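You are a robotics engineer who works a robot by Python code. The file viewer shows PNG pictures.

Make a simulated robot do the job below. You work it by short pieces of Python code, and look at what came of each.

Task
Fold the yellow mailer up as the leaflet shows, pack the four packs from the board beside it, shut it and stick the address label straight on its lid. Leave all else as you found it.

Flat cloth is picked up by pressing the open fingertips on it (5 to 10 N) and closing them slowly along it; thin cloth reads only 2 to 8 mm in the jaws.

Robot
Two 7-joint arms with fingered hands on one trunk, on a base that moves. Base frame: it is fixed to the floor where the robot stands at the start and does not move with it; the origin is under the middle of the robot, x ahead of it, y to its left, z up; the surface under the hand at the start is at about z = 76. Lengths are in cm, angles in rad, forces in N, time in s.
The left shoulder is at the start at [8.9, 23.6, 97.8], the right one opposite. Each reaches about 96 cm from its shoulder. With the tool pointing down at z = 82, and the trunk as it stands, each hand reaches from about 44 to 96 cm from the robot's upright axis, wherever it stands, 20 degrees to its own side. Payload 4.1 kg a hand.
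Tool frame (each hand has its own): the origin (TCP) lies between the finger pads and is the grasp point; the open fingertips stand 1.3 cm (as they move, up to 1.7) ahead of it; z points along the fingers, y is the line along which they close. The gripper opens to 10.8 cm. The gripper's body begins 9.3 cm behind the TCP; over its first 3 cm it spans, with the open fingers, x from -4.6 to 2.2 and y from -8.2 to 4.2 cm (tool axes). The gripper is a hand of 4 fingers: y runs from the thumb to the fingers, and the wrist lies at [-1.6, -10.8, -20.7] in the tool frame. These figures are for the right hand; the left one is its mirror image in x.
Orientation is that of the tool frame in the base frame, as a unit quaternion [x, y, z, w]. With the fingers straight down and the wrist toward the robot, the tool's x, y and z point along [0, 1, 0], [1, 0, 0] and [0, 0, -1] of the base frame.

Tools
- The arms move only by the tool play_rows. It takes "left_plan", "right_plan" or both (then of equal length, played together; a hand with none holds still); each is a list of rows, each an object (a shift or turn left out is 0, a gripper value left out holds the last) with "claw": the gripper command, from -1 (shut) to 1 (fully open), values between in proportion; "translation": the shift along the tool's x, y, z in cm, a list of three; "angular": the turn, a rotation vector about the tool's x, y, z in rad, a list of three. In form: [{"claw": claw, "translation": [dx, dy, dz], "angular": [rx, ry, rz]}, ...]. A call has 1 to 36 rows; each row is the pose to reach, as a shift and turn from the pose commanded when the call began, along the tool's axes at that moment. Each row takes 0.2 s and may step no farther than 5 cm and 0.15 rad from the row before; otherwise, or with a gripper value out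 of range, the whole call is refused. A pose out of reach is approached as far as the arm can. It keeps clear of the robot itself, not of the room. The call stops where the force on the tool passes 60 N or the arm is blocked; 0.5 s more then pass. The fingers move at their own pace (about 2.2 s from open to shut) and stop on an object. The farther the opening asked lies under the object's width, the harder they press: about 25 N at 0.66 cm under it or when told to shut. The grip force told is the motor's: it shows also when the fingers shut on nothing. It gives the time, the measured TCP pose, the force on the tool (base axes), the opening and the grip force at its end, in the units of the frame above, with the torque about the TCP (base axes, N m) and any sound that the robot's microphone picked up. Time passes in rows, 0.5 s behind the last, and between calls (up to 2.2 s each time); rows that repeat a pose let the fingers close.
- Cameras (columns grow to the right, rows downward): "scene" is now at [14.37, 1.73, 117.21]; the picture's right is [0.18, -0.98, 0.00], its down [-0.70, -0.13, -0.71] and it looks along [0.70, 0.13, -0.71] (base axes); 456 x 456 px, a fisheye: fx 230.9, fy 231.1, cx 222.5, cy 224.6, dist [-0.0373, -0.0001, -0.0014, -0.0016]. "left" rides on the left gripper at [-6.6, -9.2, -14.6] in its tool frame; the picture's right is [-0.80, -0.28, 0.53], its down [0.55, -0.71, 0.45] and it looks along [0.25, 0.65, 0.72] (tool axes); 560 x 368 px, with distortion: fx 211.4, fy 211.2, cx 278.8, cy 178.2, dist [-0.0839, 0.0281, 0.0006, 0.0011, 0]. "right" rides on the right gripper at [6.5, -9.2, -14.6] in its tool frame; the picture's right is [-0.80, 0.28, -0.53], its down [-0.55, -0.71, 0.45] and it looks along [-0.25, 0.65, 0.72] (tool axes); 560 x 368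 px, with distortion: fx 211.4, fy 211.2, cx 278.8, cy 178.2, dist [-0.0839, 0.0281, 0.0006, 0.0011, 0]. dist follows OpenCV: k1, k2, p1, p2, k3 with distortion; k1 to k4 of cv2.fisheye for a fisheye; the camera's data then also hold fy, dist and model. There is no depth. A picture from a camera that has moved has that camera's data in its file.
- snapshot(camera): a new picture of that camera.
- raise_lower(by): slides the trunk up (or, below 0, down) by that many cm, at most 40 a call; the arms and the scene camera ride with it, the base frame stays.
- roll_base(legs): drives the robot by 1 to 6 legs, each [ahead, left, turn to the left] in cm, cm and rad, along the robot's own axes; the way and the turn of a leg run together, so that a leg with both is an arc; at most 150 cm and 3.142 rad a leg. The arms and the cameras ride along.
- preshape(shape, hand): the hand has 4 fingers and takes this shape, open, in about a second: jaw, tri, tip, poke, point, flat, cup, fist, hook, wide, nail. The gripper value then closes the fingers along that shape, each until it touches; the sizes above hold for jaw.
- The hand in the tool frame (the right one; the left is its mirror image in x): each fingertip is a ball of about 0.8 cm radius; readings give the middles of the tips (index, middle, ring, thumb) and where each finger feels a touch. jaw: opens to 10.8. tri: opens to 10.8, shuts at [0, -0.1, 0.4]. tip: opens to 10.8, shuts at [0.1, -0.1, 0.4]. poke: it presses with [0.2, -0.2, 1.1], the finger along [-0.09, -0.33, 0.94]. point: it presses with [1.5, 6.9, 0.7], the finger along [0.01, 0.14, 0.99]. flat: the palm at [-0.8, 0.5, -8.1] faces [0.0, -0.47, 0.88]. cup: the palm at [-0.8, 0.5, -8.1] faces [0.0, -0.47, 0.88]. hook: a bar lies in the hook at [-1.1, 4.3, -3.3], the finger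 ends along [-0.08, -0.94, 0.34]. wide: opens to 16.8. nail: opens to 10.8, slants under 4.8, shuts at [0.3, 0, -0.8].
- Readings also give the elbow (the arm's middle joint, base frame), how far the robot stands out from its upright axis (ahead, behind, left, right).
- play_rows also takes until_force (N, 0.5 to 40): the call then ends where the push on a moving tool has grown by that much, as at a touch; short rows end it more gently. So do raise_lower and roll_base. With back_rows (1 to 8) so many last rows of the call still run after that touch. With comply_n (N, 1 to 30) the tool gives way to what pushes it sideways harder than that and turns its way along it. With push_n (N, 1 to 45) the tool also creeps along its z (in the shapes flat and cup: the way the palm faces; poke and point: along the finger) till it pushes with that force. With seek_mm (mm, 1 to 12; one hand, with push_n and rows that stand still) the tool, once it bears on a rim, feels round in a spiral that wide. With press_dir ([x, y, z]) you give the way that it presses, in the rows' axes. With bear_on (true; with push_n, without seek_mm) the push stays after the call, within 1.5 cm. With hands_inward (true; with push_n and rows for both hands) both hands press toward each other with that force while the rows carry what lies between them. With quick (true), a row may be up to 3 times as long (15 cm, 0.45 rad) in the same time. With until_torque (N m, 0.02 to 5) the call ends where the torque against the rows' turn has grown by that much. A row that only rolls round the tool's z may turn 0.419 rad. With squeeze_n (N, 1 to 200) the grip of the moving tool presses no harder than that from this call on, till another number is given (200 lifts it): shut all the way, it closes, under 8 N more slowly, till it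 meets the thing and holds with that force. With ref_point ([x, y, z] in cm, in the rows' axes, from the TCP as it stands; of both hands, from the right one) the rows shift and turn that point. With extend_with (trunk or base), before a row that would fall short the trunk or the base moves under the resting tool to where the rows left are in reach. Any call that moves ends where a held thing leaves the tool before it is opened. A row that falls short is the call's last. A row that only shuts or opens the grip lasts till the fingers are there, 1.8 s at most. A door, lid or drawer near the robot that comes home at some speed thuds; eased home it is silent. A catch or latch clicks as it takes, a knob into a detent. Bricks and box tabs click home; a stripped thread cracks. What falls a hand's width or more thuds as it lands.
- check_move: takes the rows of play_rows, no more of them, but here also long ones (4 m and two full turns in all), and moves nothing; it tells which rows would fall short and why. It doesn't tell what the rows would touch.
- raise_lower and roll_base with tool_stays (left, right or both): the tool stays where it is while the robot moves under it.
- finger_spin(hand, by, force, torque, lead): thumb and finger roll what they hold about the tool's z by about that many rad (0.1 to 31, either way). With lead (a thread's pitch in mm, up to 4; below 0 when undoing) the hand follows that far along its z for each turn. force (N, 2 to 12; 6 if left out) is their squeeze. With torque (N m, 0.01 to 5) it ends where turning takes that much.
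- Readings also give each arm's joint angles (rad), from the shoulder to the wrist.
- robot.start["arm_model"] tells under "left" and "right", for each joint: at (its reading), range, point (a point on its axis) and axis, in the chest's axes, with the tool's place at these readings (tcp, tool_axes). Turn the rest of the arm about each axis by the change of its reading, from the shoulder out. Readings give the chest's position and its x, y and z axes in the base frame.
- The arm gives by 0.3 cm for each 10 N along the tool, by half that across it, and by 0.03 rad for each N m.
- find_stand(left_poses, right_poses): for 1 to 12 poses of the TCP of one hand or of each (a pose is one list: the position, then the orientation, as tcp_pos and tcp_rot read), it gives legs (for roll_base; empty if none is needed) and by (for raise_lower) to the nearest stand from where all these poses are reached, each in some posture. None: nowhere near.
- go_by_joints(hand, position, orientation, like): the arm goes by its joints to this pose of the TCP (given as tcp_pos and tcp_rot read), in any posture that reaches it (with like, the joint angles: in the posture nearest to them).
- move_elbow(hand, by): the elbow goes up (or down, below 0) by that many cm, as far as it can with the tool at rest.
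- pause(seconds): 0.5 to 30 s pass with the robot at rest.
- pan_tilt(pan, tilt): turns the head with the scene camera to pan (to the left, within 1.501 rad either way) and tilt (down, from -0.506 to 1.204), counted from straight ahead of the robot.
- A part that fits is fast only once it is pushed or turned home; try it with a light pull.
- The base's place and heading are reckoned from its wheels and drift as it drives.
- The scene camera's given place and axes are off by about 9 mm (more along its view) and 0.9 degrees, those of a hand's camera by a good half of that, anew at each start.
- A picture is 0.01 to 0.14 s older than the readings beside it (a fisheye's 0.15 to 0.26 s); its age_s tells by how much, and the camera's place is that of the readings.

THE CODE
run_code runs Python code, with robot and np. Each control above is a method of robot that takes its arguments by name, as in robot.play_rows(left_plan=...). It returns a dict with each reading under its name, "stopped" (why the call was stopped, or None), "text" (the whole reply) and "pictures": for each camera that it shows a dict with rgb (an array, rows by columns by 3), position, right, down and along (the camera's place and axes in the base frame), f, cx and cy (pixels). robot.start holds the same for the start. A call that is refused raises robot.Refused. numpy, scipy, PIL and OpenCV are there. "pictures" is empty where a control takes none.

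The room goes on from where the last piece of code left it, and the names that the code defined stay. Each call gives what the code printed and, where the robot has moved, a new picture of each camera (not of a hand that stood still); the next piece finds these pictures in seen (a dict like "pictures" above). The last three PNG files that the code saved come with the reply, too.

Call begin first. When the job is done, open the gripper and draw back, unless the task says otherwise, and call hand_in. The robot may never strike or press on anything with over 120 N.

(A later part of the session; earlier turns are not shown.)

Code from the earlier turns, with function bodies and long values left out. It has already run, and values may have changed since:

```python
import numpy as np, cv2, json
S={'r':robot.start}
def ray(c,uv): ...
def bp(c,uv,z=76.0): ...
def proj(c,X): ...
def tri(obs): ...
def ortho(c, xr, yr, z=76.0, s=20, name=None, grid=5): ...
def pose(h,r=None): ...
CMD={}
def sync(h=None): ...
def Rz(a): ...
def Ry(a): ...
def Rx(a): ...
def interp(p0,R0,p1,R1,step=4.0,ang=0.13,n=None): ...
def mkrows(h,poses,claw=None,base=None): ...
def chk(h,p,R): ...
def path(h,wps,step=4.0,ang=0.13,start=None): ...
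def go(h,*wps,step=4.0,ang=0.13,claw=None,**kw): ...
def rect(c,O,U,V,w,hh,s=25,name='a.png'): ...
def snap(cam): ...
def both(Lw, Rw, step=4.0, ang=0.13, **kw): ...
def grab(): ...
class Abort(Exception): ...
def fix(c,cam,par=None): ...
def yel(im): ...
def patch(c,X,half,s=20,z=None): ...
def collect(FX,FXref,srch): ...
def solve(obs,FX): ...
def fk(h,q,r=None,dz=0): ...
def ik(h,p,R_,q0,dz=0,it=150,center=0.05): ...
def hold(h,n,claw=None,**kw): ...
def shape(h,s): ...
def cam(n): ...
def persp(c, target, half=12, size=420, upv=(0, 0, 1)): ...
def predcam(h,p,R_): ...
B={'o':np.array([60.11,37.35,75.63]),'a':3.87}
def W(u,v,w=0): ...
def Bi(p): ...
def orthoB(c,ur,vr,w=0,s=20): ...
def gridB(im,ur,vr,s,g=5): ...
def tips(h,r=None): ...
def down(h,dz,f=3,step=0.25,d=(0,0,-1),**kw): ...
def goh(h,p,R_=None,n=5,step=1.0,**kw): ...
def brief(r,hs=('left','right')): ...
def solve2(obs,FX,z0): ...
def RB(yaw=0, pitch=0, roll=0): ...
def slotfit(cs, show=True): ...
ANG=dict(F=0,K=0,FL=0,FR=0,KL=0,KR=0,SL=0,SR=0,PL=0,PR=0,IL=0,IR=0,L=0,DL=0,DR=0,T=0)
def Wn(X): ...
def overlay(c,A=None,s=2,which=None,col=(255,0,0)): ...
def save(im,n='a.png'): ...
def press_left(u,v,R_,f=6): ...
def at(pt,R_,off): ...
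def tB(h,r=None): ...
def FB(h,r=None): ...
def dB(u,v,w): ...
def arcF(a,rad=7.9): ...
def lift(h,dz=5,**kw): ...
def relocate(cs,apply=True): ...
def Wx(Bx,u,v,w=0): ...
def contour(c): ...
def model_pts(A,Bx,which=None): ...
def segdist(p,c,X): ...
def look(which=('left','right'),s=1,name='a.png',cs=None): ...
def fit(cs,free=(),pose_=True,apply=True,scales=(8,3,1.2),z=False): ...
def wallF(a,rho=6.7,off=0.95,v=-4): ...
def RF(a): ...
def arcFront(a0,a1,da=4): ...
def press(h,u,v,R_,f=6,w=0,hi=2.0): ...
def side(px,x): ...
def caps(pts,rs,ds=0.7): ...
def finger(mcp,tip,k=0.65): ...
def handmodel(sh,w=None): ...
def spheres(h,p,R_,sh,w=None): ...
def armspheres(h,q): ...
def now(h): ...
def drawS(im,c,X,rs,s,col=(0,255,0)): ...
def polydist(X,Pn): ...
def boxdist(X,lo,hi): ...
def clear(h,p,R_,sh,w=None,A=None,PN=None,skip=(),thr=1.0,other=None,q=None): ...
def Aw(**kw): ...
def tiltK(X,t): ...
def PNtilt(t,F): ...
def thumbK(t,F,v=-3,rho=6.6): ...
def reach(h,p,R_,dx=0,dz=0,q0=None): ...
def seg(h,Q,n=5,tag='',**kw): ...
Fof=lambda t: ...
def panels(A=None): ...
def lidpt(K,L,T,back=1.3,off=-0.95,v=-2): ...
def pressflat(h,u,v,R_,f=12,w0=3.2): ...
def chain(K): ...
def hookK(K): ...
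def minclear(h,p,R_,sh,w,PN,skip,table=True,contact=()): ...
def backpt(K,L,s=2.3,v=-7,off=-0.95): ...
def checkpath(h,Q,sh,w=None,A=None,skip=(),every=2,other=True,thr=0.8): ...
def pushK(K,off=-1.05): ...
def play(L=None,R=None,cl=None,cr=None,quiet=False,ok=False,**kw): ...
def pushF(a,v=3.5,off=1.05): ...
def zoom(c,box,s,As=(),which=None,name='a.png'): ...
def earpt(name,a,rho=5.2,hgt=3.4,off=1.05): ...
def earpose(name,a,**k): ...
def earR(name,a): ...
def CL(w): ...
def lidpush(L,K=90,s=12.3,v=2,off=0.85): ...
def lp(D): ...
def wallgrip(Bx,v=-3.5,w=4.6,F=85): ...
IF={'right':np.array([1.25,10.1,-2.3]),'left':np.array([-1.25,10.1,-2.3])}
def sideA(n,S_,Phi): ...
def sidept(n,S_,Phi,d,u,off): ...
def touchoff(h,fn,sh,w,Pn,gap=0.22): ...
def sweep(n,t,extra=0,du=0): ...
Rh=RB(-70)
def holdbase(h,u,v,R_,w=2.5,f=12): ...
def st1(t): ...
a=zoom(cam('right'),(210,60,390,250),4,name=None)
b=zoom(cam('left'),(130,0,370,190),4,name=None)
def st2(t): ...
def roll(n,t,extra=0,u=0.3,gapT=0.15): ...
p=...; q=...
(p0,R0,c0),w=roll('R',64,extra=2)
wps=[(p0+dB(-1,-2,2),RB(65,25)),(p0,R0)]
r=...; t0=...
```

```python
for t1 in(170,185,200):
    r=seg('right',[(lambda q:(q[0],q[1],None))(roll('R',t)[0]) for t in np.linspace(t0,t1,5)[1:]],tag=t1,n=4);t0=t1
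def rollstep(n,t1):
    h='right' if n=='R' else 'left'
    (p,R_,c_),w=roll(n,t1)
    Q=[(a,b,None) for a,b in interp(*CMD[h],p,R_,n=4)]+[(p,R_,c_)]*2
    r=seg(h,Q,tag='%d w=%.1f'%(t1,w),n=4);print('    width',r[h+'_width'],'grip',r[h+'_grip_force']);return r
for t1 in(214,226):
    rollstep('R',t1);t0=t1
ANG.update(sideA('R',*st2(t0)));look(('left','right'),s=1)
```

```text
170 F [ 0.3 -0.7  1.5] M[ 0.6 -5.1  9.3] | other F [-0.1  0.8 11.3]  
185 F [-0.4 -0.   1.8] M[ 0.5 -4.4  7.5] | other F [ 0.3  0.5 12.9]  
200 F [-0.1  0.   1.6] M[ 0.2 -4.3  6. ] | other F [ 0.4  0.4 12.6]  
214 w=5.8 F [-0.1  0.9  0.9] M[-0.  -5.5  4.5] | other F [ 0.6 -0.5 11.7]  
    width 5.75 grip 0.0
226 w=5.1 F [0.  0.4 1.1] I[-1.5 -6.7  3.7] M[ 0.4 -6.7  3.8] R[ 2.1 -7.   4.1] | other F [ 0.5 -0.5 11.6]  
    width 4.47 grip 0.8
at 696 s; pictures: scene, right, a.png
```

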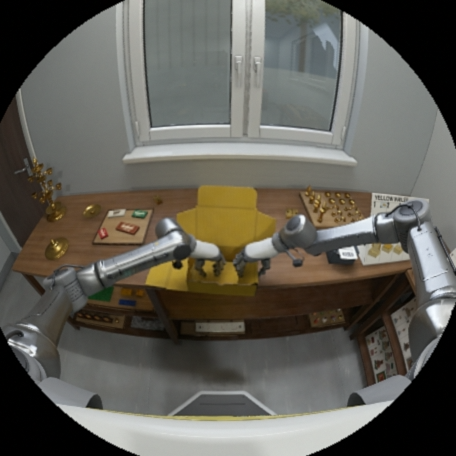

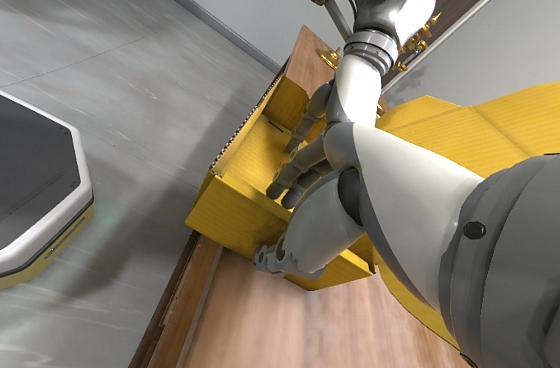

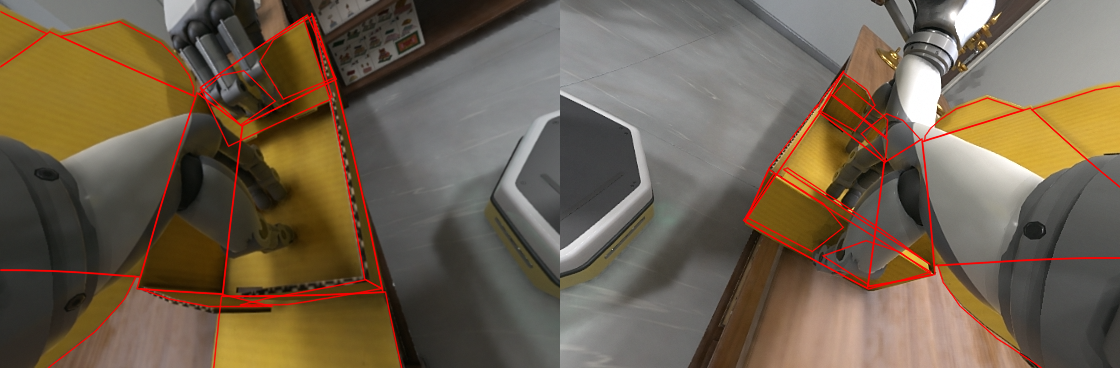

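```python
for t1 in(240,252,262):
    r=rollstep('R',t1);t0=t1
    print('    tips',Bi(tips('right')).round(1).tolist())
ANG.update(sideA('R',*st2(t0)))
a=zoom(cam('left'),(150,0,370,190),4,name=None);b=zoom(cam('right'),(170,120,400,310),4,name=None);save(np.hstack([a,b]))
```

```text
t=696.5 stopped in row 3 (right hand): the held thing left the tool; the commanded pose is now the meas
  r p=[38.77 26.21 80.23] F=[0.  0.7 1.2] w=5.20 g=0.1 el=[ 20.  -8. 119.] q=[ 1.3  0.9 -1.9  1.5 -0.4  0.4  1.5]
    touch(B) I[-1.5 -6.3  3.4] M[ 0.4 -6.4  3.6]
  left_still pressing with: 12
Traceback (most recent call last):
  File "code97", line 3, in <module>
    r=rollstep('R',t1);t0=t1
  File "code96", line 8, in rollstep
    r=seg(h,Q,tag='%d w=%.1f'%(t1,w),n=4);print('    width',r[h+'_width'],'grip',r[h+'_grip_force']);return r
  File "code43", line 4, in seg
    r=play(**{'L' if h=='left' else 'R':Q+[Q[-1]]*n},quiet=True,**kw);o='left' if h=='right' else 'right'
  File "code63", line 30, in play
    if bad and not ok: raise Abort('stopped/short')
                       ^^^^^^^^^^^^^^^^^^^^^^^^^^^^
Abort: stopped/short
at 697 s; pictures: scene, right
```

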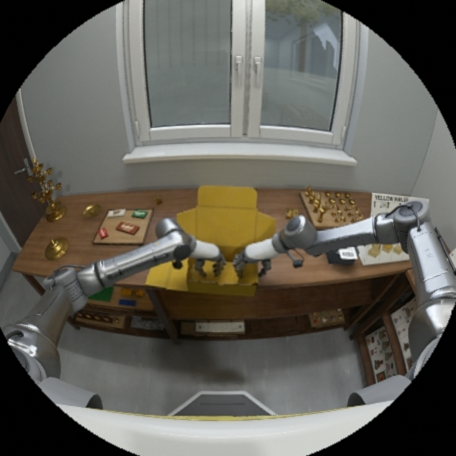

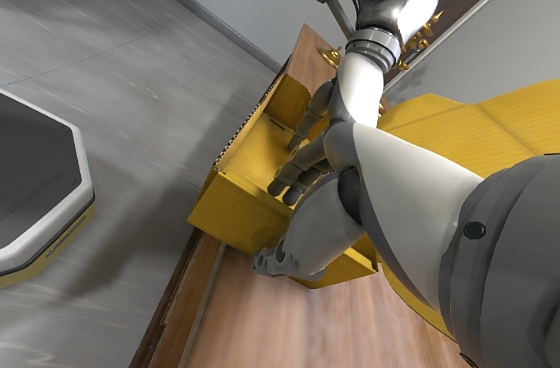

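```python
def rollstep(n,t1):
    h='right' if n=='R' else 'left'
    (p,R_,c_),w=roll(n,t1)
    for k in range(3):
        Q=[(a,b,None) for a,b in interp(*CMD[h],p,R_,n=4)]+[(p,R_,c_)]*2
        r=seg(h,Q,tag='%d w=%.1f'%(t1,w),n=4,ok=True)
        if not(r['stopped'] and 'held thing' in r['stopped']): break
    print('    width',r[h+'_width'],'grip',r[h+'_grip_force'],'tips',Bi(tips(h))[[1,3]].round(1).tolist())
    if r['stopped']: raise Abort(r['stopped'])
    return r
for t1 in(240,252,262):
    r=rollstep('R',t1);t0=t1
ANG.update(sideA('R',*st2(t0)))
a=zoom(cam('left'),(150,0,370,190),4,name=None);b=zoom(cam('right'),(170,120,400,310),4,name=None);save(np.hstack([a,b]))
```

```text
240 w=4.1 F [ 0.5 -0.4  0.5] I[-1.6 -7.4  2.8] M[ 0.2 -7.4  2.7] T[ -0.6 -11.4   2.9] | other F [ 0.3  0.1 12.2]  
    width 3.76 grip 1.1 tips [[0.2, -6.8, 3.0], [-0.6, -12.1, 2.9]]
252 w=3.0 F [-0.8  0.8  1.1] I[-1.7 -7.6  2.5] M[ 0.1 -7.6  2.6] | other F [ 0.2  0.2 11.4]  stopped in row 3 (right hand): the held thing left the tool; the comma
252 w=3.0 F [ 0.4 -2.   0.5] I[-1.6 -8.3  2.5] M[ 0.3 -8.4  2.6] T[ -0.5 -11.6   2.8] | other F [ 0.4 -0.3 11.6]  
    width 2.96 grip 0.3 tips [[0.3, -7.7, 2.8], [-0.5, -12.2, 2.7]]
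262 w=2.0 F [-0.1  1.   0.2] I[-1.4 -8.4  2.2] M[ 0.5 -8.4  2.4] | other F [ 0.2  0.1 11.2]  stopped in row 3 (right hand): the held thing left the tool; the comma
262 w=2.0 F [0.7 3.4 2.3] I[-1.7 -8.9  2.2] M[ 0.1 -8.8  2.1] R[ 1.9 -9.   2.5] T[ -0.8 -11.5   2.4] | other F [-1.4 -0.5 12.1]  
    width 2.78 grip 12.1 tips [[0.1, -8.3, 2.4], [-0.7, -12.2, 2.3]]
at 708 s; pictures: scene, right, a.png
```

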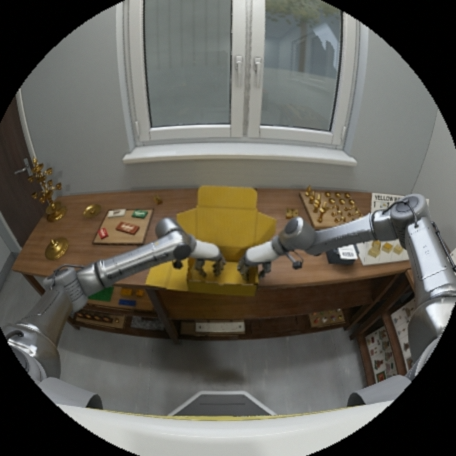

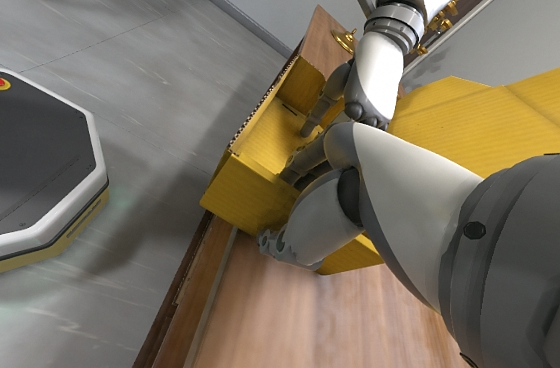

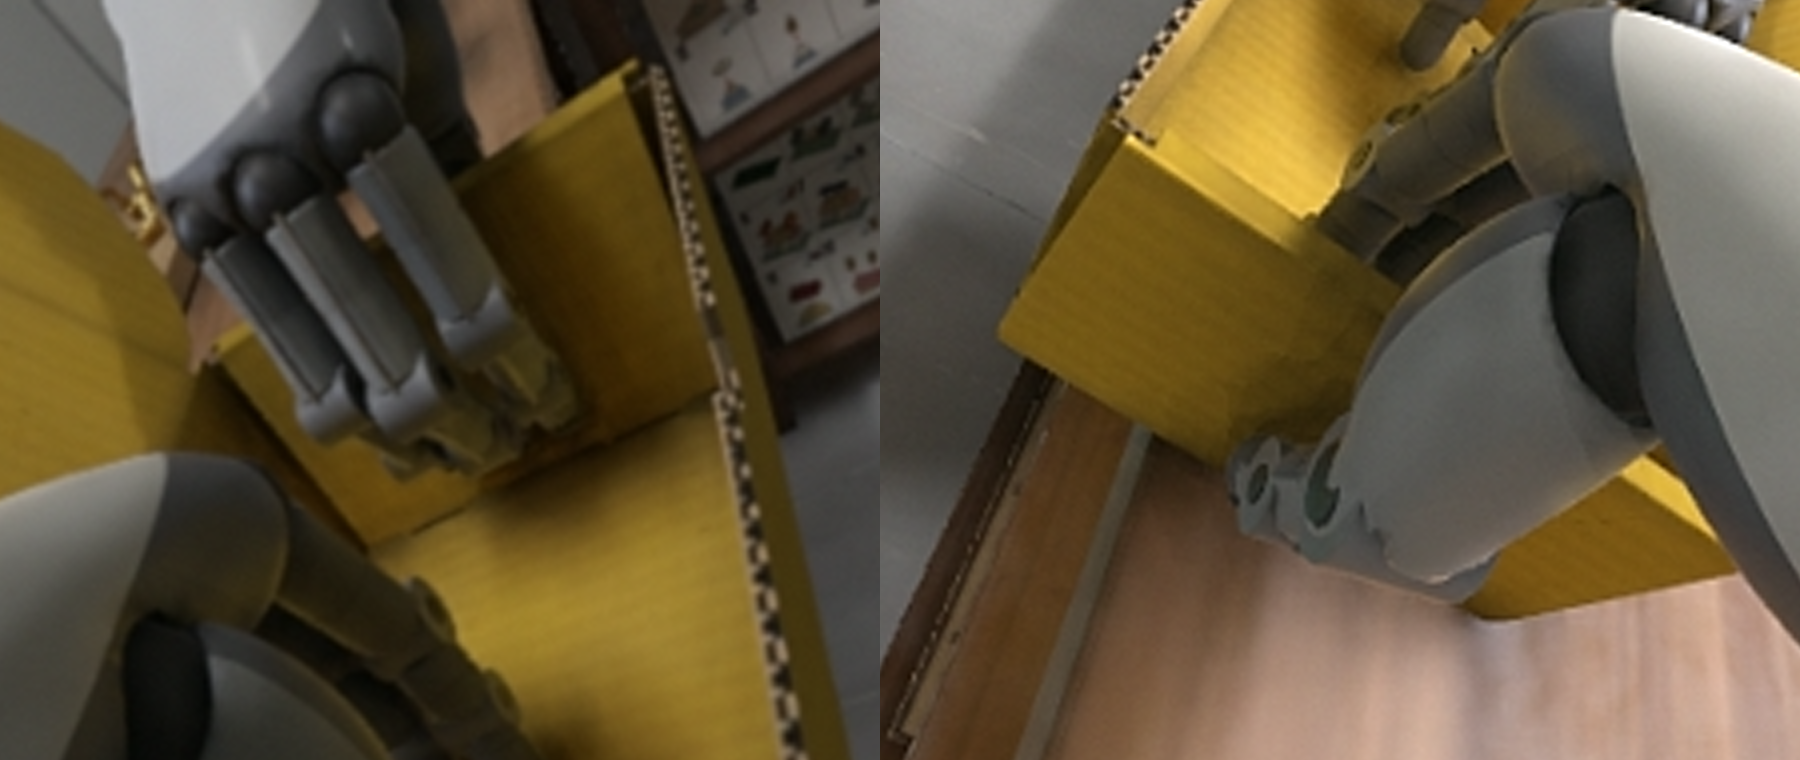

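```python
for sq in(18,25):
    r=seg('right',[(*CMD['right'],CL(1.2))]*2,tag='sq %d'%sq,n=6,ok=True,squeeze_n=sq)
    print('    width',r['right_width'],'grip',r['right_grip_force'],Bi(tips('right'))[[1,3]].round(1).tolist())
    if r['right_width']<2.0: break
print([l for l in r['text'].split('\n') if not l.startswith(('left','right','chest','head','robot','stands','trunk'))])
```

```text
sq 18 F [1.  3.1 2.5] I[-1.6 -9.   2.2] M[ 0.2 -9.1  2.1] R[ 1.9 -9.2  2.5] T[ -0.8 -11.6   2.4] | other F [-1.4 -1.3 11.4]  
    width 2.55 grip 17.5 [[0.2, -8.5, 2.2], [-0.9, -12.1, 2.3]]
sq 25 F [ 1.3 -1.8  1.7] I[-1.7 -9.7  2.3] M[ 0.1 -9.8  2.1] R[  1.8 -10.    2.6] T[ -1.  -11.6   2.4] | other F [-1.6 -0.7 11.9]  
    width 1.92 grip 25.3 [[0.1, -9.2, 2.3], [-0.9, -12.0, 2.4]]
['clock: 712.1', 'stops so far: 1']
at 712 s; pictures: scene, right
```

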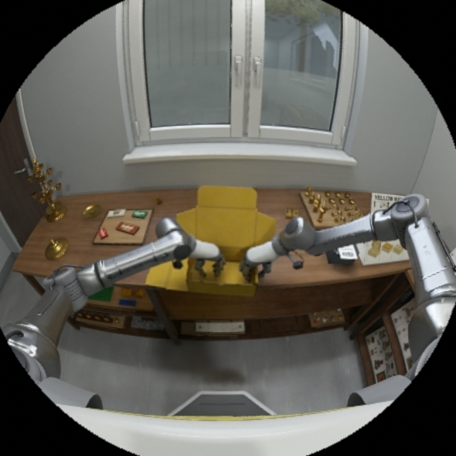

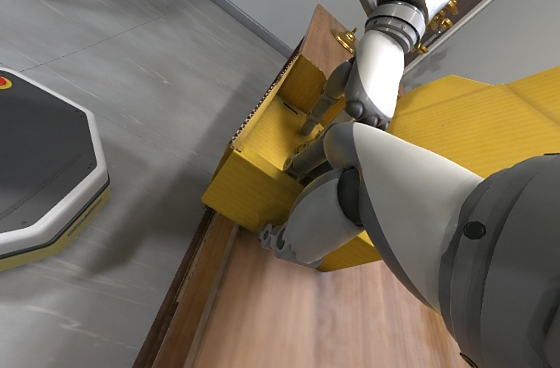

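```python
p,R_=CMD['right']
r=seg('right',[(p+dB(0,-0.15,-0.1),R_,-1),(p+dB(0,-0.3,-0.2),R_,-1)],tag='shut',n=8,ok=True,squeeze_n=200)
print('    width',r['right_width'],'grip',r['right_grip_force'],Bi(tips('right'))[[1,3]].round(1).tolist())
print([l for l in r['text'].split('\n') if not l.startswith(('left','right','chest','head','robot','stands','trunk'))])
a=zoom(cam('left'),(150,0,370,190),4,name=None);b=zoom(cam('right'),(170,120,400,310),4,name=None);save(np.hstack([a,b]))
```

```text
SOUND heard click, click
shut F [ 1.2 -2.9  4.9] I[ -1.6 -10.4   2.1] M[  0.2 -10.5   2.1] R[  1.9 -10.5   2.5] T[ -0.9 -11.3   2.3] | other F [ 0.3 -0.  11.4] [('heard', 'click, click')] 
    width 1.27 grip 24.8 [[0.3, -9.8, 2.2], [-0.9, -11.9, 2.3]]
['clock: 714.6', 'heard: click, click', 'stops so far: 1']
at 715 s; pictures: scene, right, a.png
```

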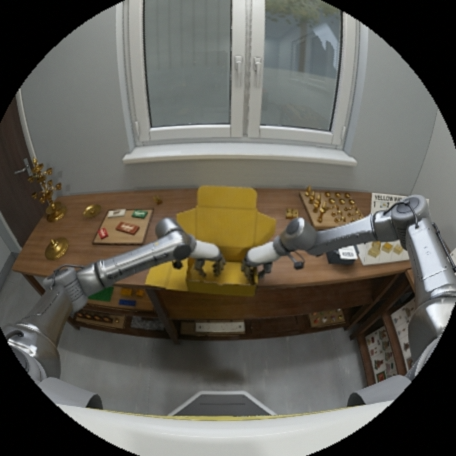

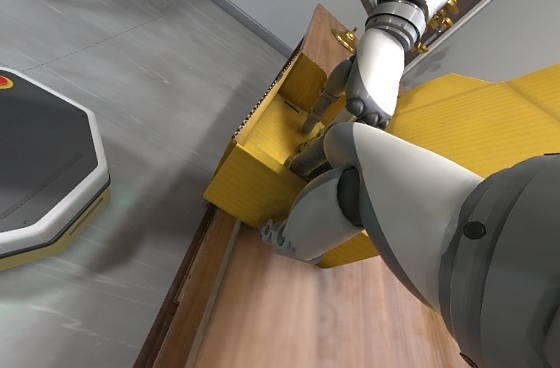

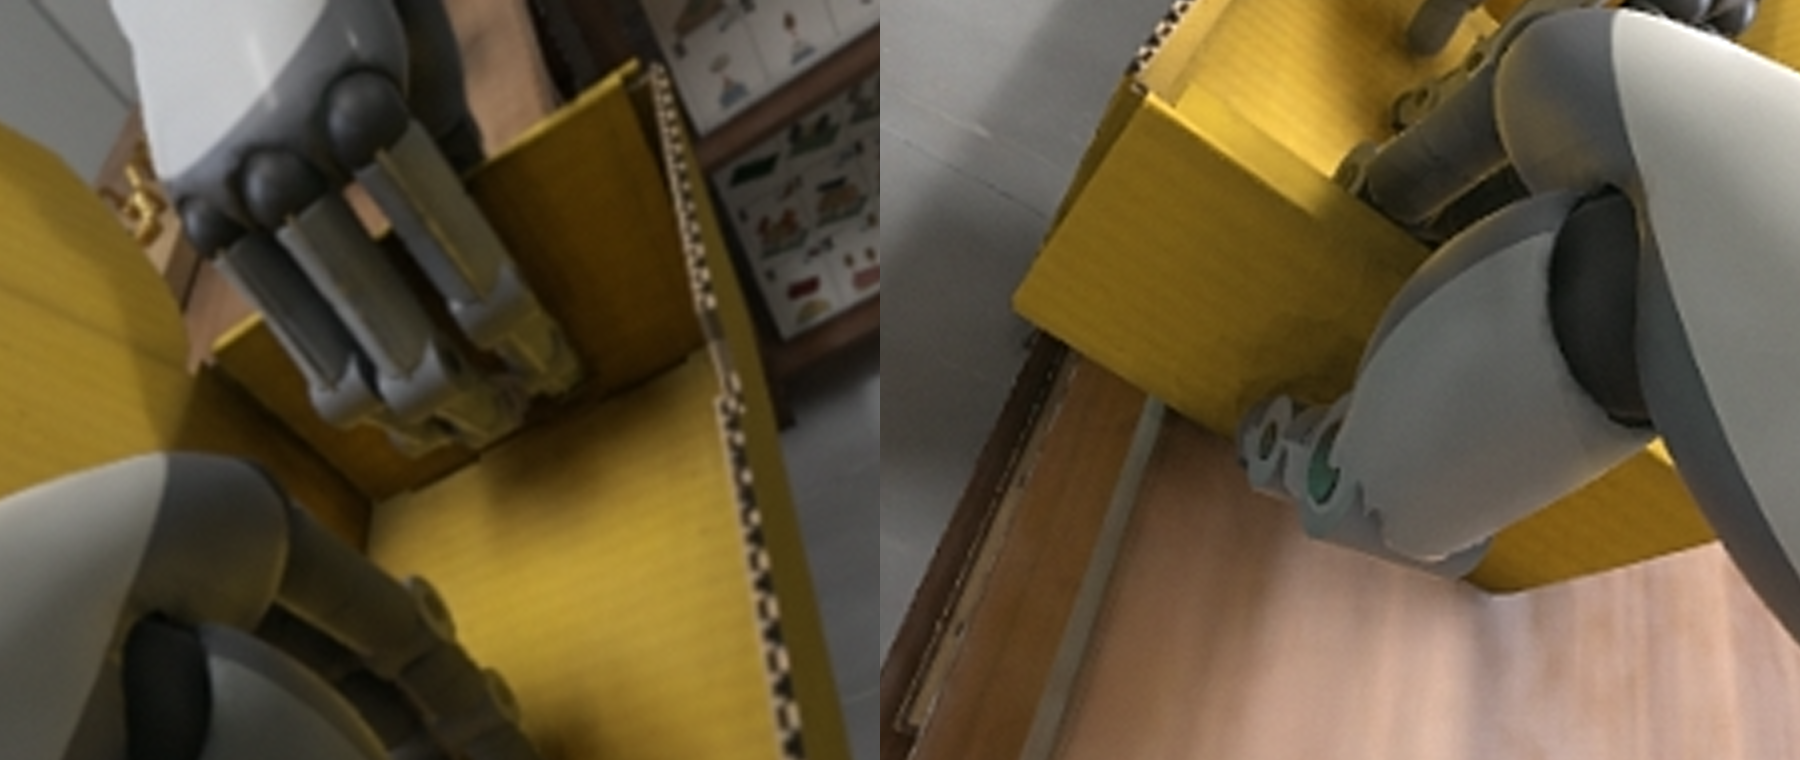

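```python
ANG.update(sideA('R',90,180));ANG.update(FR=90,KR=90)
p,R_=CMD['right'];go('right',(p+dB(0,0,0.15),),quiet=True)
sync('left');p,R_=CMD['left'];go('left',(p+dB(0,0,2),),step=0.5,quiet=True)
go('left',(W(-0.5,5,14),Rh),(W(-6,24,15),RB(-35,0)),quiet=True)
fit([cam('left'),cam('scene')],free=('K','L','F'))
def movebox(h,tgt,ang,n=16):
    p,R_=CMD[h];c0=B['o'].copy();tgt=np.array([tgt[0],tgt[1],76.15]);da=ang-B['a'];Q=[]
    for f in np.linspace(0,1,n+1)[1:]:
        Rq=Rz(da*f);Q.append((c0+(tgt-c0)*f+Rq.apply(p-c0),Rq*R_))
    r=seg(h,Q,tag='move',n=3);B['o']=tgt;B['a']=ang
movebox('right',(40.6,36.0),6.0)
fit([cam('left'),cam('scene')],free=('K','L','F'));look(('left','right','scene'))
```

```text
SOUND heard click, click
fit [40.67 35.72 76.15] -8.25 {'K': 85.4, 'L': -18.6, 'F': 86.1} inl 0.76
move F [-0.2  0.4  0. ] I[  1.1 -10.4   2.1] M[ 2.8 -9.9  2.3] R[ 4.5 -9.6  2.7] T[  2.2 -11.    2.4] | other F [-0.   0.2 -0.1]  
fit [41.02 36.02 76.15] 3.77 {'K': 85.1, 'L': -17.9, 'F': 85.2} inl 0.74
at 725 s; pictures: scene, right, left, a.png
```

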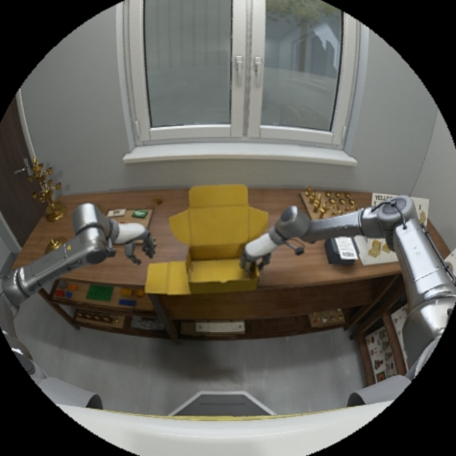

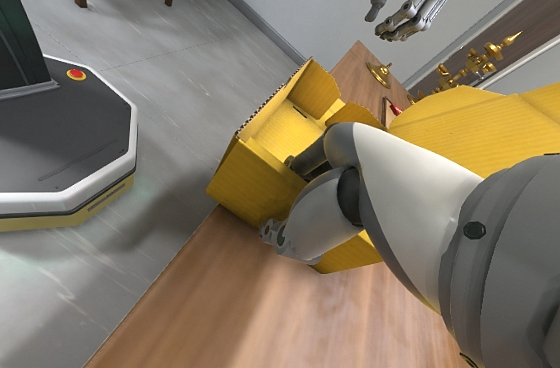

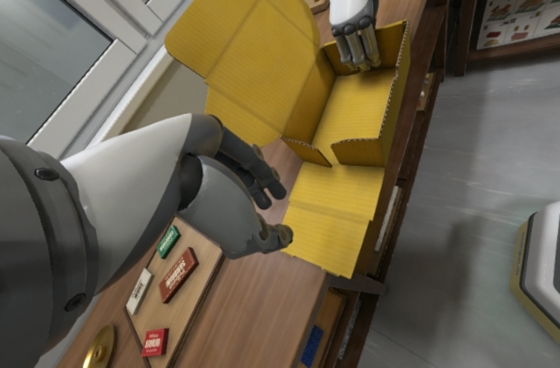

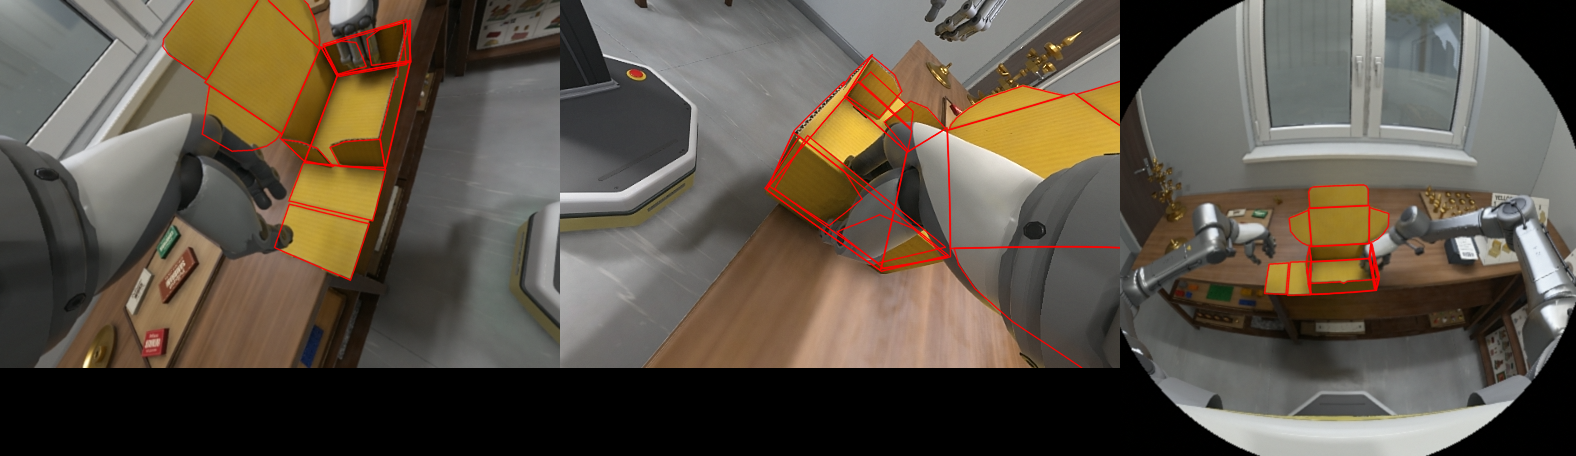

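```python
movebox('right',(40.7,36.0),6.3,n=6)
r=hold('right',3,CL(3.6),quiet=True);hold('right',3,quiet=True);sync('right')
p,R_=CMD['right'];go('right',(p+dB(0,0,8.5),),step=1,quiet=True)
go('right',(W(-1,-14,17),RB(60)),quiet=True)
fit([cam('left'),cam('scene'),cam('right')],free=('K','L','F'))
a=zoom(cam('left'),(290,0,440,110),6,name=None);b=zoom(cam('right'),(130,130,350,295),4,name=None);save(np.hstack([a,b]))
```

```text
move F [-0.   0.3 -0.2] I[ -1.4 -10.7   2.1] M[  0.4 -10.8   2.3] R[  2.1 -10.6   2.6] T[ -0.4 -11.7   2.3] | other F [ 0.  -0.  -0.1]  
SOUND heard click, click
fit [40.91 35.75 76.15] 5.43 {'K': 85.4, 'L': -18.4, 'F': 86.9} inl 0.69
at 733 s; pictures: scene, right, a.png
```

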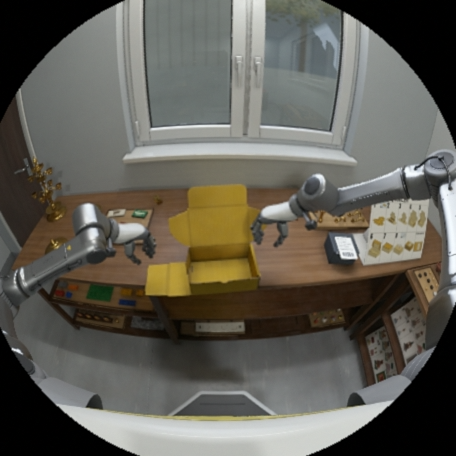

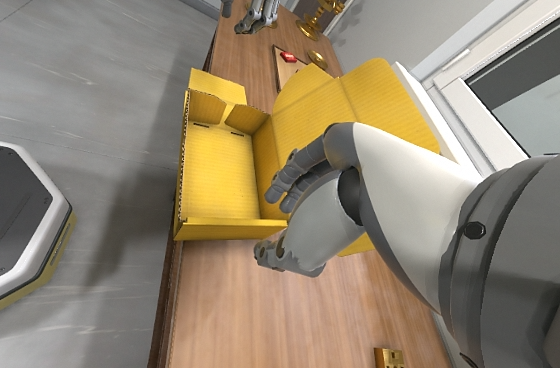

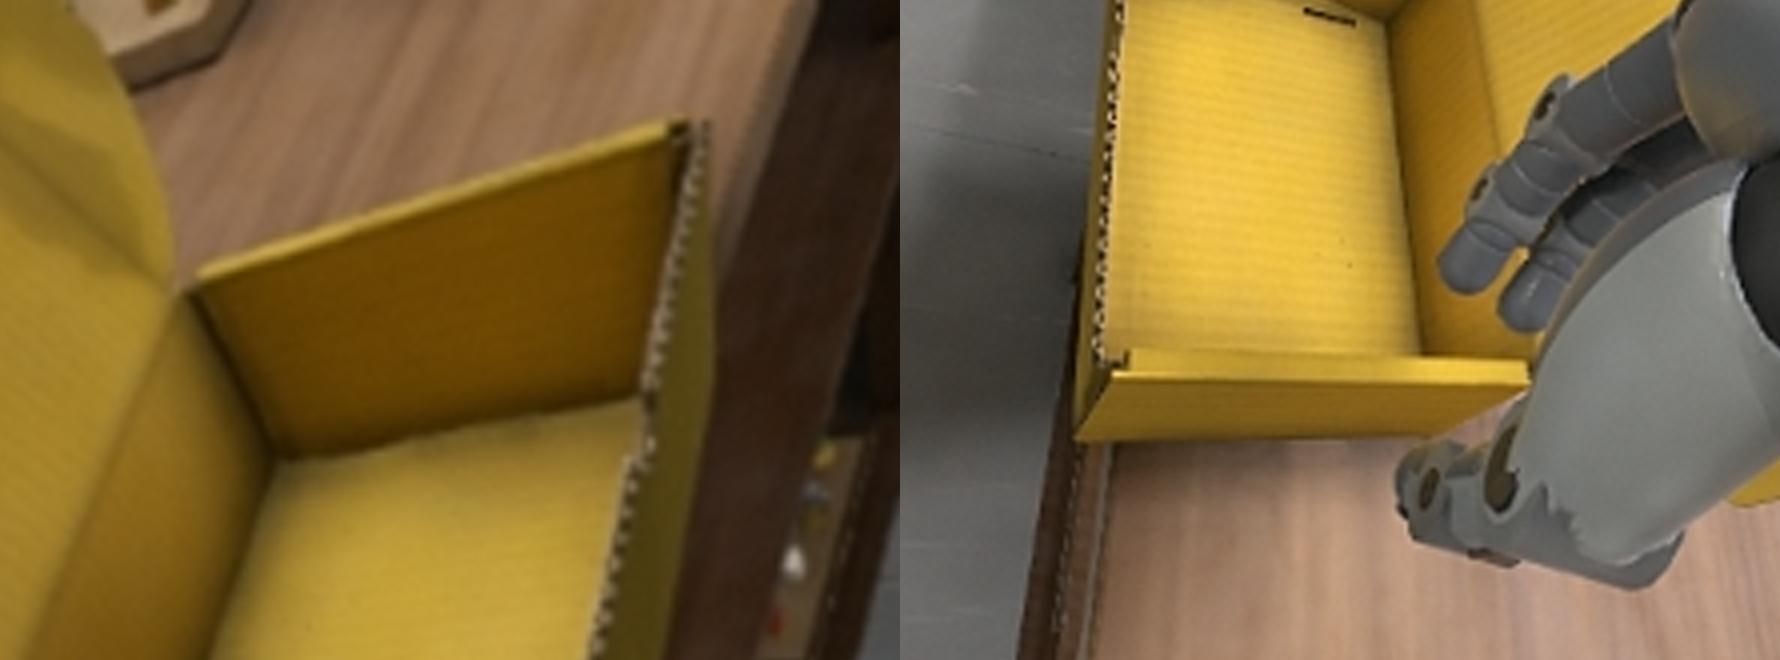

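```python
ur=(-9,9);vr=(-14,14)
save(np.hstack([gridB(orthoB(cam(h),ur,vr,s=28)[0],ur,vr,28,g=2) for h in('left','right')]))
```

```text
at 733 s; pictures: a.png
```

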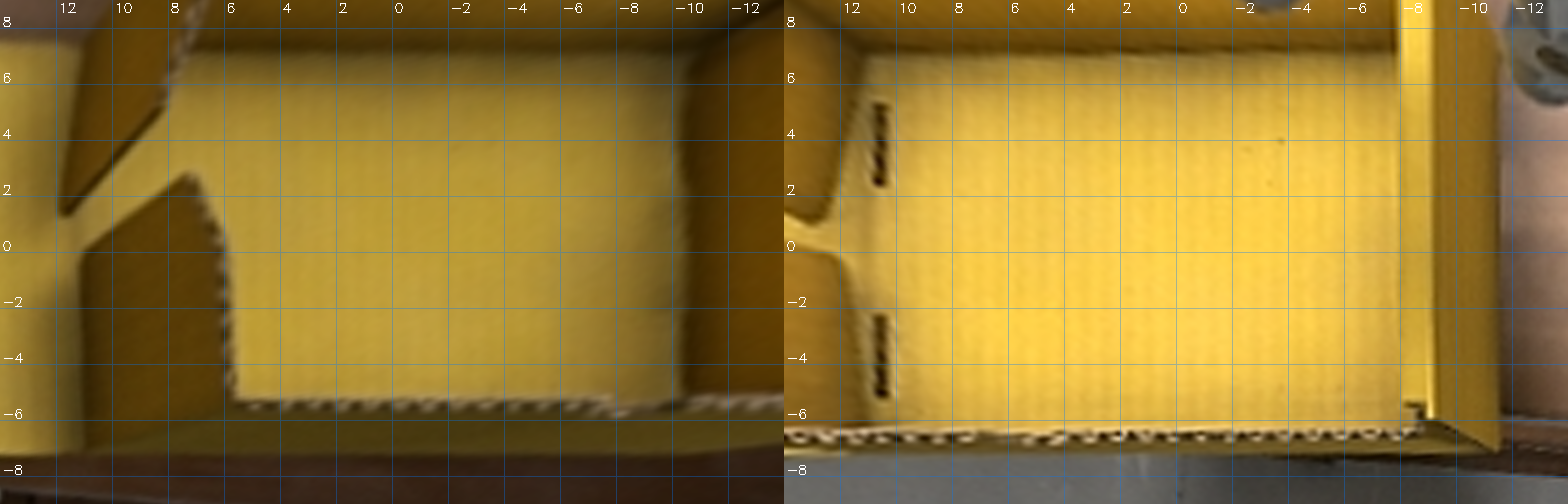

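```python
def sweep(n,t,extra=0,du=0):
    h='right' if n=='R' else 'left';m=1 if n=='R' else -1;S_,Phi=st1(t)
    R_=RB(m*np.interp(t,[0,60,180],[8,10,10]),np.interp(t,[0,30,90,180],[45,42,30,18]))
    d=np.interp(t,[0,25,60,180],[4.2,4.6,4.8,4.8]);u=np.interp(t,[0,20,90,180],[-5.1,-4.6,-4.3,-4.0])+du
    fn=lambda off:(at(sidept(n,S_,Phi,d,u,off),R_,IF[h]),R_)
    off=touchoff(h,lambda o:(at(sidept(n,S_,Phi,d,u-du,o),R_,IF[h]),R_),'flat',None,panels(sideA(n,S_,Phi))['I'+n])
    return fn(off+extra)
Rh=RB(70)
wps=[(W(-0.7,-4.2,13),Rh),(W(0.3,-4.2,2.4),Rh)]
checkpath('right',path('right',wps,2),'jaw',2.5)
holdbase('right',0.3,-4.2,Rh)
go('left',(W(-9,26,15),RB(-25,10)),quiet=True)
shape('left','flat')
fit([cam('left'),cam('scene'),cam('right')],free=('K','L','F'))
p0,R0=sweep('L',0,extra=0.5,du=-5)
wps=[(p0+dB(-1,0,9),RB(-12,30)),(p0,R0),sweep('L',0,extra=0.5)]
checkpath('left',path('left',wps,2),'flat')
for t in(0,30,60,90,108): print(t,clear('left',*sweep('L',t),'flat',A=sideA('L',*st1(t)),other=now('right'),thr=1.2))
```

```text
checked 12 rows; q [ 1.3  0.7 -1.9  1.3 -0.6  0.3  2. ] elbow [ 24.  -2. 118.]
t=740.7 
  r p=[41.65 31.92 77.56] F=[-0.99 -0.74 10.74] w=2.36 g=0.0 el=[ 24.  -0. 118.] q=[ 1.4  0.7 -2.   1.3 -0.4  0.3  1.8]
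    touch(B) I[-0.1 -1.9  0.1]
  right_still pressing with: 12
fit [40.94 35.79 76.15] 5.45 {'K': 85.4, 'L': -18.3, 'F': 86.7} inl 0.56
 row 17 [28. 61. 65.] {'IL': '0.7 fing'} 
checked 18 rows; q [-0.3 -0.1  0.   1.5 -0.7  0.3  0.5] elbow [-23.  54.  85.]
0 {'IL': '0.2 fing', 'table': '1.1 tip'}
30 {'IL': '0.2 fing'}
60 {'IL': '0.2 fing'}
90 {'IL': '0.2 tip'}
108 {'IL': '0.2 tip'}
at 743 s; pictures: scene, right, left
```

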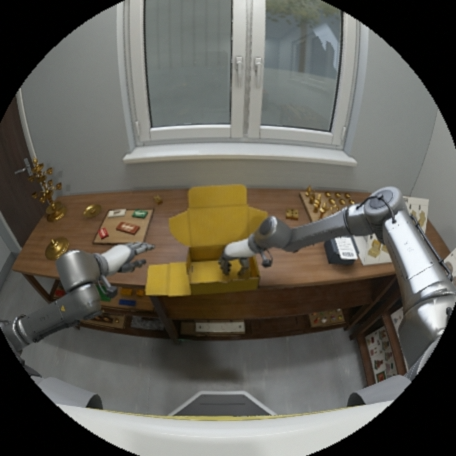

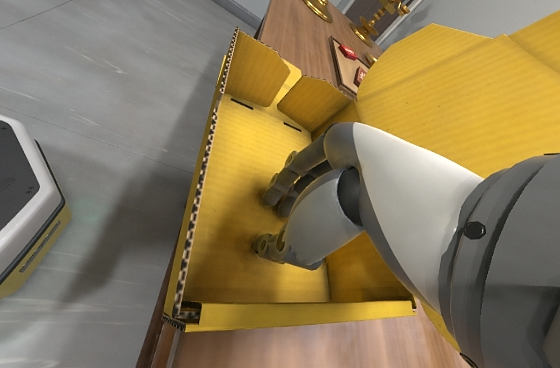

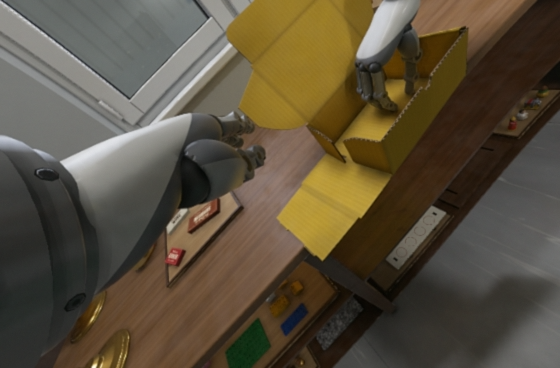

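```python
go('left',*wps[:2],step=2.5)
r=seg('left',path('left',[wps[2]],0.5),tag='in',n=2,until_force=5)
if r['stopped']: raise Abort('touched')
t0=0
for t1 in(10,25,45,70,90,108):
    r=seg('left',[sweep('L',t) for t in np.linspace(t0,t1,7)[1:]],tag=t1,n=4);t0=t1
brief(r,['left'])
ANG.update(sideA('L',*st1(t0)));look(('left','right','scene'))
```

```text
t=747.2 
  l p=[23.8  60.22 64.66] F=[ 0.4  1.2 -0.2] w=10.35 g=0.1 el=[-19.  81.  91.] q=[-0.2  0.7 -0.8  1.5 -1.8 -0.8  2.5]
  right_still pressing with: 12
in F [ 0.3 -0.3  0. ]  | other F [-1.2  0.6 12.4]  
10 F [-0.1  0.  -0.3]  | other F [-0.2  0.8 11.6]  
25 F [ 0.3 -0.1 -0.8] I[-4.8 24.   3.5] | other F [-0.5 -0.7 12.5]  
45 F [-0.3  0.2 -1. ] I[-4.6 22.7  7.6] | other F [ 0.4 -1.1 12.9]  
70 F [ 0.1  0.5 -0.8] I[-6.1 18.6 13.4] | other F [ 0.5  0.1 12. ]  
90 F [-0.   0.9 -0.1] I[-4.3 14.2 13. ] | other F [ 0.8  0.4 12.2]  
108 F [0.1 0.6 0.4] I[-4.1 10.3 13.7] | other F [-0.7 -0.5 12.5]  
t=764.1 
  l p=[28.03 48.05 82.98] F=[0.07 0.61 0.39] w=0.00 g=0.1 el=[-11.  77.  88.] q=[ 0.   0.5 -0.9  2.2 -0.7 -1.2  1.1]
    touch(B) I[-4.1 10.3 13.7]
  right_still pressing with: 12
at 764 s; pictures: scene, right, left, a.png
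```

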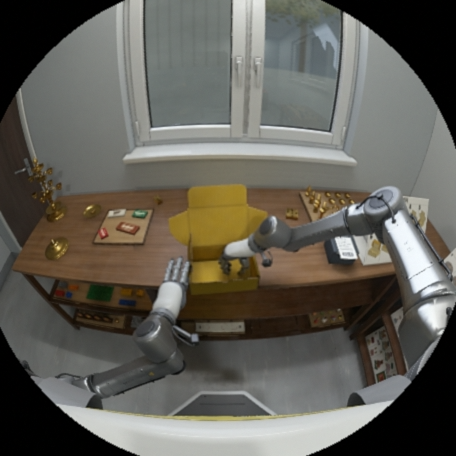

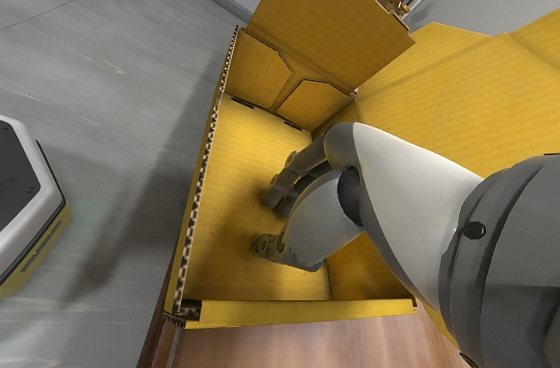

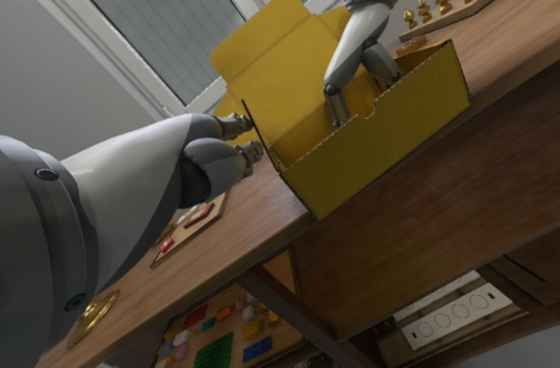

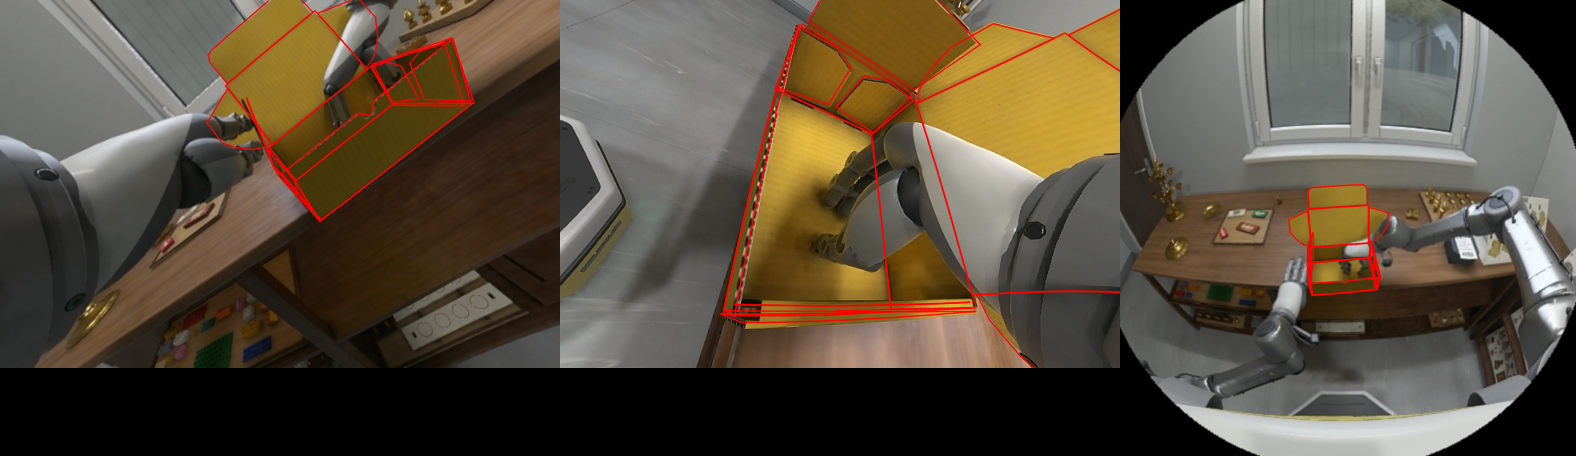

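```python
seg('left',[sweep('L',t) for t in np.linspace(108,52,12)[1:]],tag='back',n=1)
p,R_=CMD['left'];go('left',(p+dB(-3,3,1),),(W(-8,29,17),RB(-35,10)),quiet=True)
shape('left','jaw')
ANG.update(sideA('L',58,4))
fit([cam('left'),cam('scene'),cam('right')],free=('SL','K','L','F'))
(p0,R0,c0),w=roll('L',64,extra=2.5)
wps=[(p0+dB(-1,2,2),RB(-65,25)),(p0,R0)]
checkpath('left',path('left',wps,2),'jaw',6.4)
for t in(150,200,240): 
    (p,R_,c_),w=roll('L',t);print(t,clear('left',p,R_,'jaw',w,A=sideA('L',*st2(t)),other=now('right'),thr=0.1))
go('left',*wps,step=2,claw=c0)
look(('left','right'))
```

```text
back F [-0.2 -0.4  0.8]  | other F [ 0.9  0.7 11.1]  
fit [41.03 35.61 76.15] 6.13 {'SL': 56.0, 'K': 85.7, 'L': -19.6, 'F': 87.8} inl 0.48
checked 8 rows; q [ 0.9  1.2 -1.7  1.5  0.3  0.8  0.7] elbow [  8.  91. 115.]
150 {}
200 {'FL': '-0.1 ttip', 'other': '1.6 fing-fing'}
240 {'FL': '-0.2 ttip', 'other': '2.0 fing-fing'}
t=772.7 
  l p=[37.25 60.62 84.44] F=[ 0.2  0.5 -0.4] w=6.36 g=0.0 el=[  8.  91. 115.] q=[ 0.9  1.2 -1.7  1.5  0.4  0.8  0.6]
  right_still pressing with: 12
at 773 s; pictures: scene, left, a.png
```

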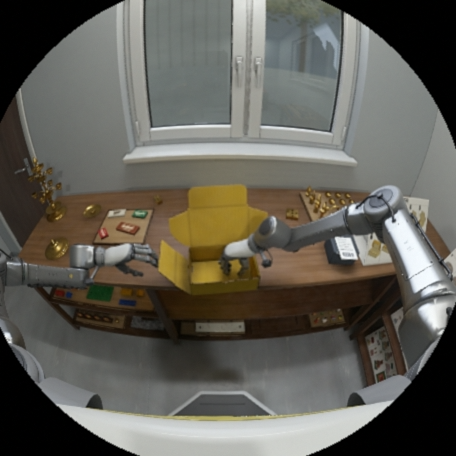

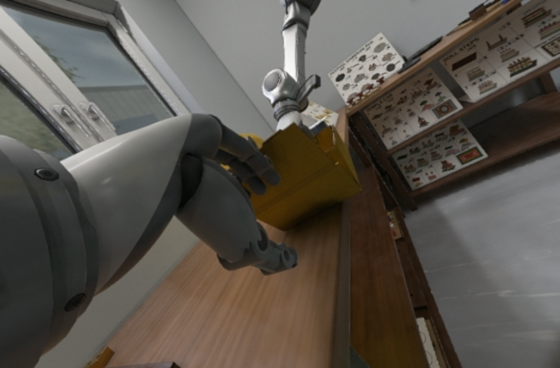

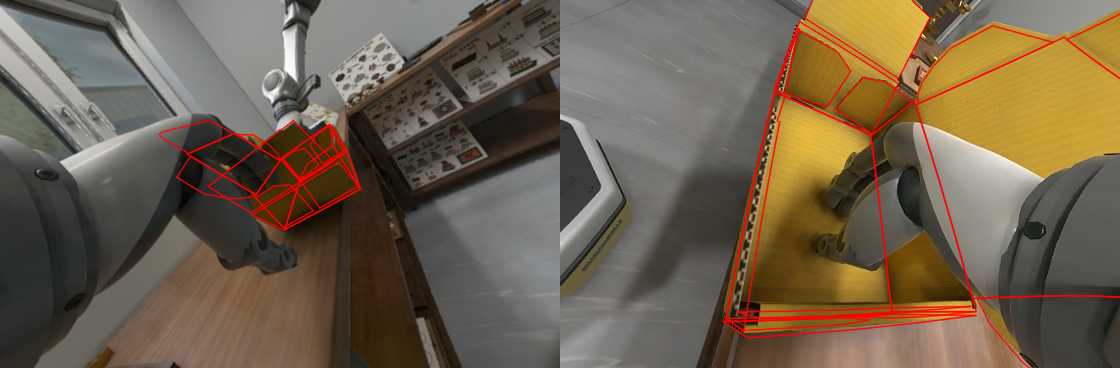

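```python
B['o']=np.array([40.95,35.75,76.15]);B['a']=5.55;ANG.update(FL=90,KL=90)
seg('left',path('left',[roll('L',62)[0]],0.6),tag='touch',n=2);t0=62
for t1 in(85,105,125,150,170,185,200):
    r=seg('left',[(lambda q:(q[0],q[1],None))(roll('L',t)[0]) for t in np.linspace(t0,t1,6)[1:]],tag=t1,n=3);t0=t1
    if np.linalg.norm(FB('left'))>5: raise Abort('force')
for t1 in(214,226):
    rollstep('L',t1);t0=t1
ANG.update(sideA('L',*st2(t0)));look(('left','right'))
```

```text
touch F [ 0.4 -0.   0.5]  | other F [ 1.1  0.  12.1]  
85 F [ 0.   0.3 -0.5] M[ 0.3 14.5 15.5] | other F [-0.5  0.6 12.7]  
105 F [-0.4 -0.1  0. ] M[ 0.4 10.4 15.9] | other F [-0.5  0.1 10.9]  
125 F [-0.1  1.9  0.8] I[-1.8  8.  12.9] | other F [-1.4  0.5 12.4]  
150 F [0.3 1.3 1.1] I[-1.8  5.7 11.5] | other F [-1.2  0.7 11.8]  
170 F [0.5 0.5 2. ] M[0.7 4.9 9.5] | other F [-1.1  0.5 11.4]  
185 F [0.2 0.2 1.1] M[0.5 4.6 8.2] | other F [-0.6  0.6 11.6]  
200 F [0.3 0.2 0.9] M[0.3 4.6 6.3] | other F [-0.6  0.8 11.8]  
214 w=5.8 F [0.4 1.  0.6] M[0.2 5.1 4.7] T[-0.2 11.4  4.7] | other F [-0.9  0.6 12.3]  
    width 5.43 grip 0.5 tips [[0.4, 5.0, 5.7], [-0.2, 12.2, 4.7]]
226 w=5.1 F [-0.6 -0.5  0.9] I[-1.4  5.8  4.1] M[0.2 5.5 4. ] | other F [-1.2  0.4 11.8]  stopped in row 4 (left hand): the held thing left the tool; the comman
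226 w=5.1 F [0.6 0.6 0.7] M[0.  6.  3.7] R[2.  6.7 4.4] T[-0.5 11.6  4. ] | other F [-1.1  0.1 12.1]  
    width 4.88 grip 0.3 tips [[0.2, 5.9, 4.5], [-0.5, 12.3, 4.0]]
at 795 s; pictures: scene, left, a.png
```

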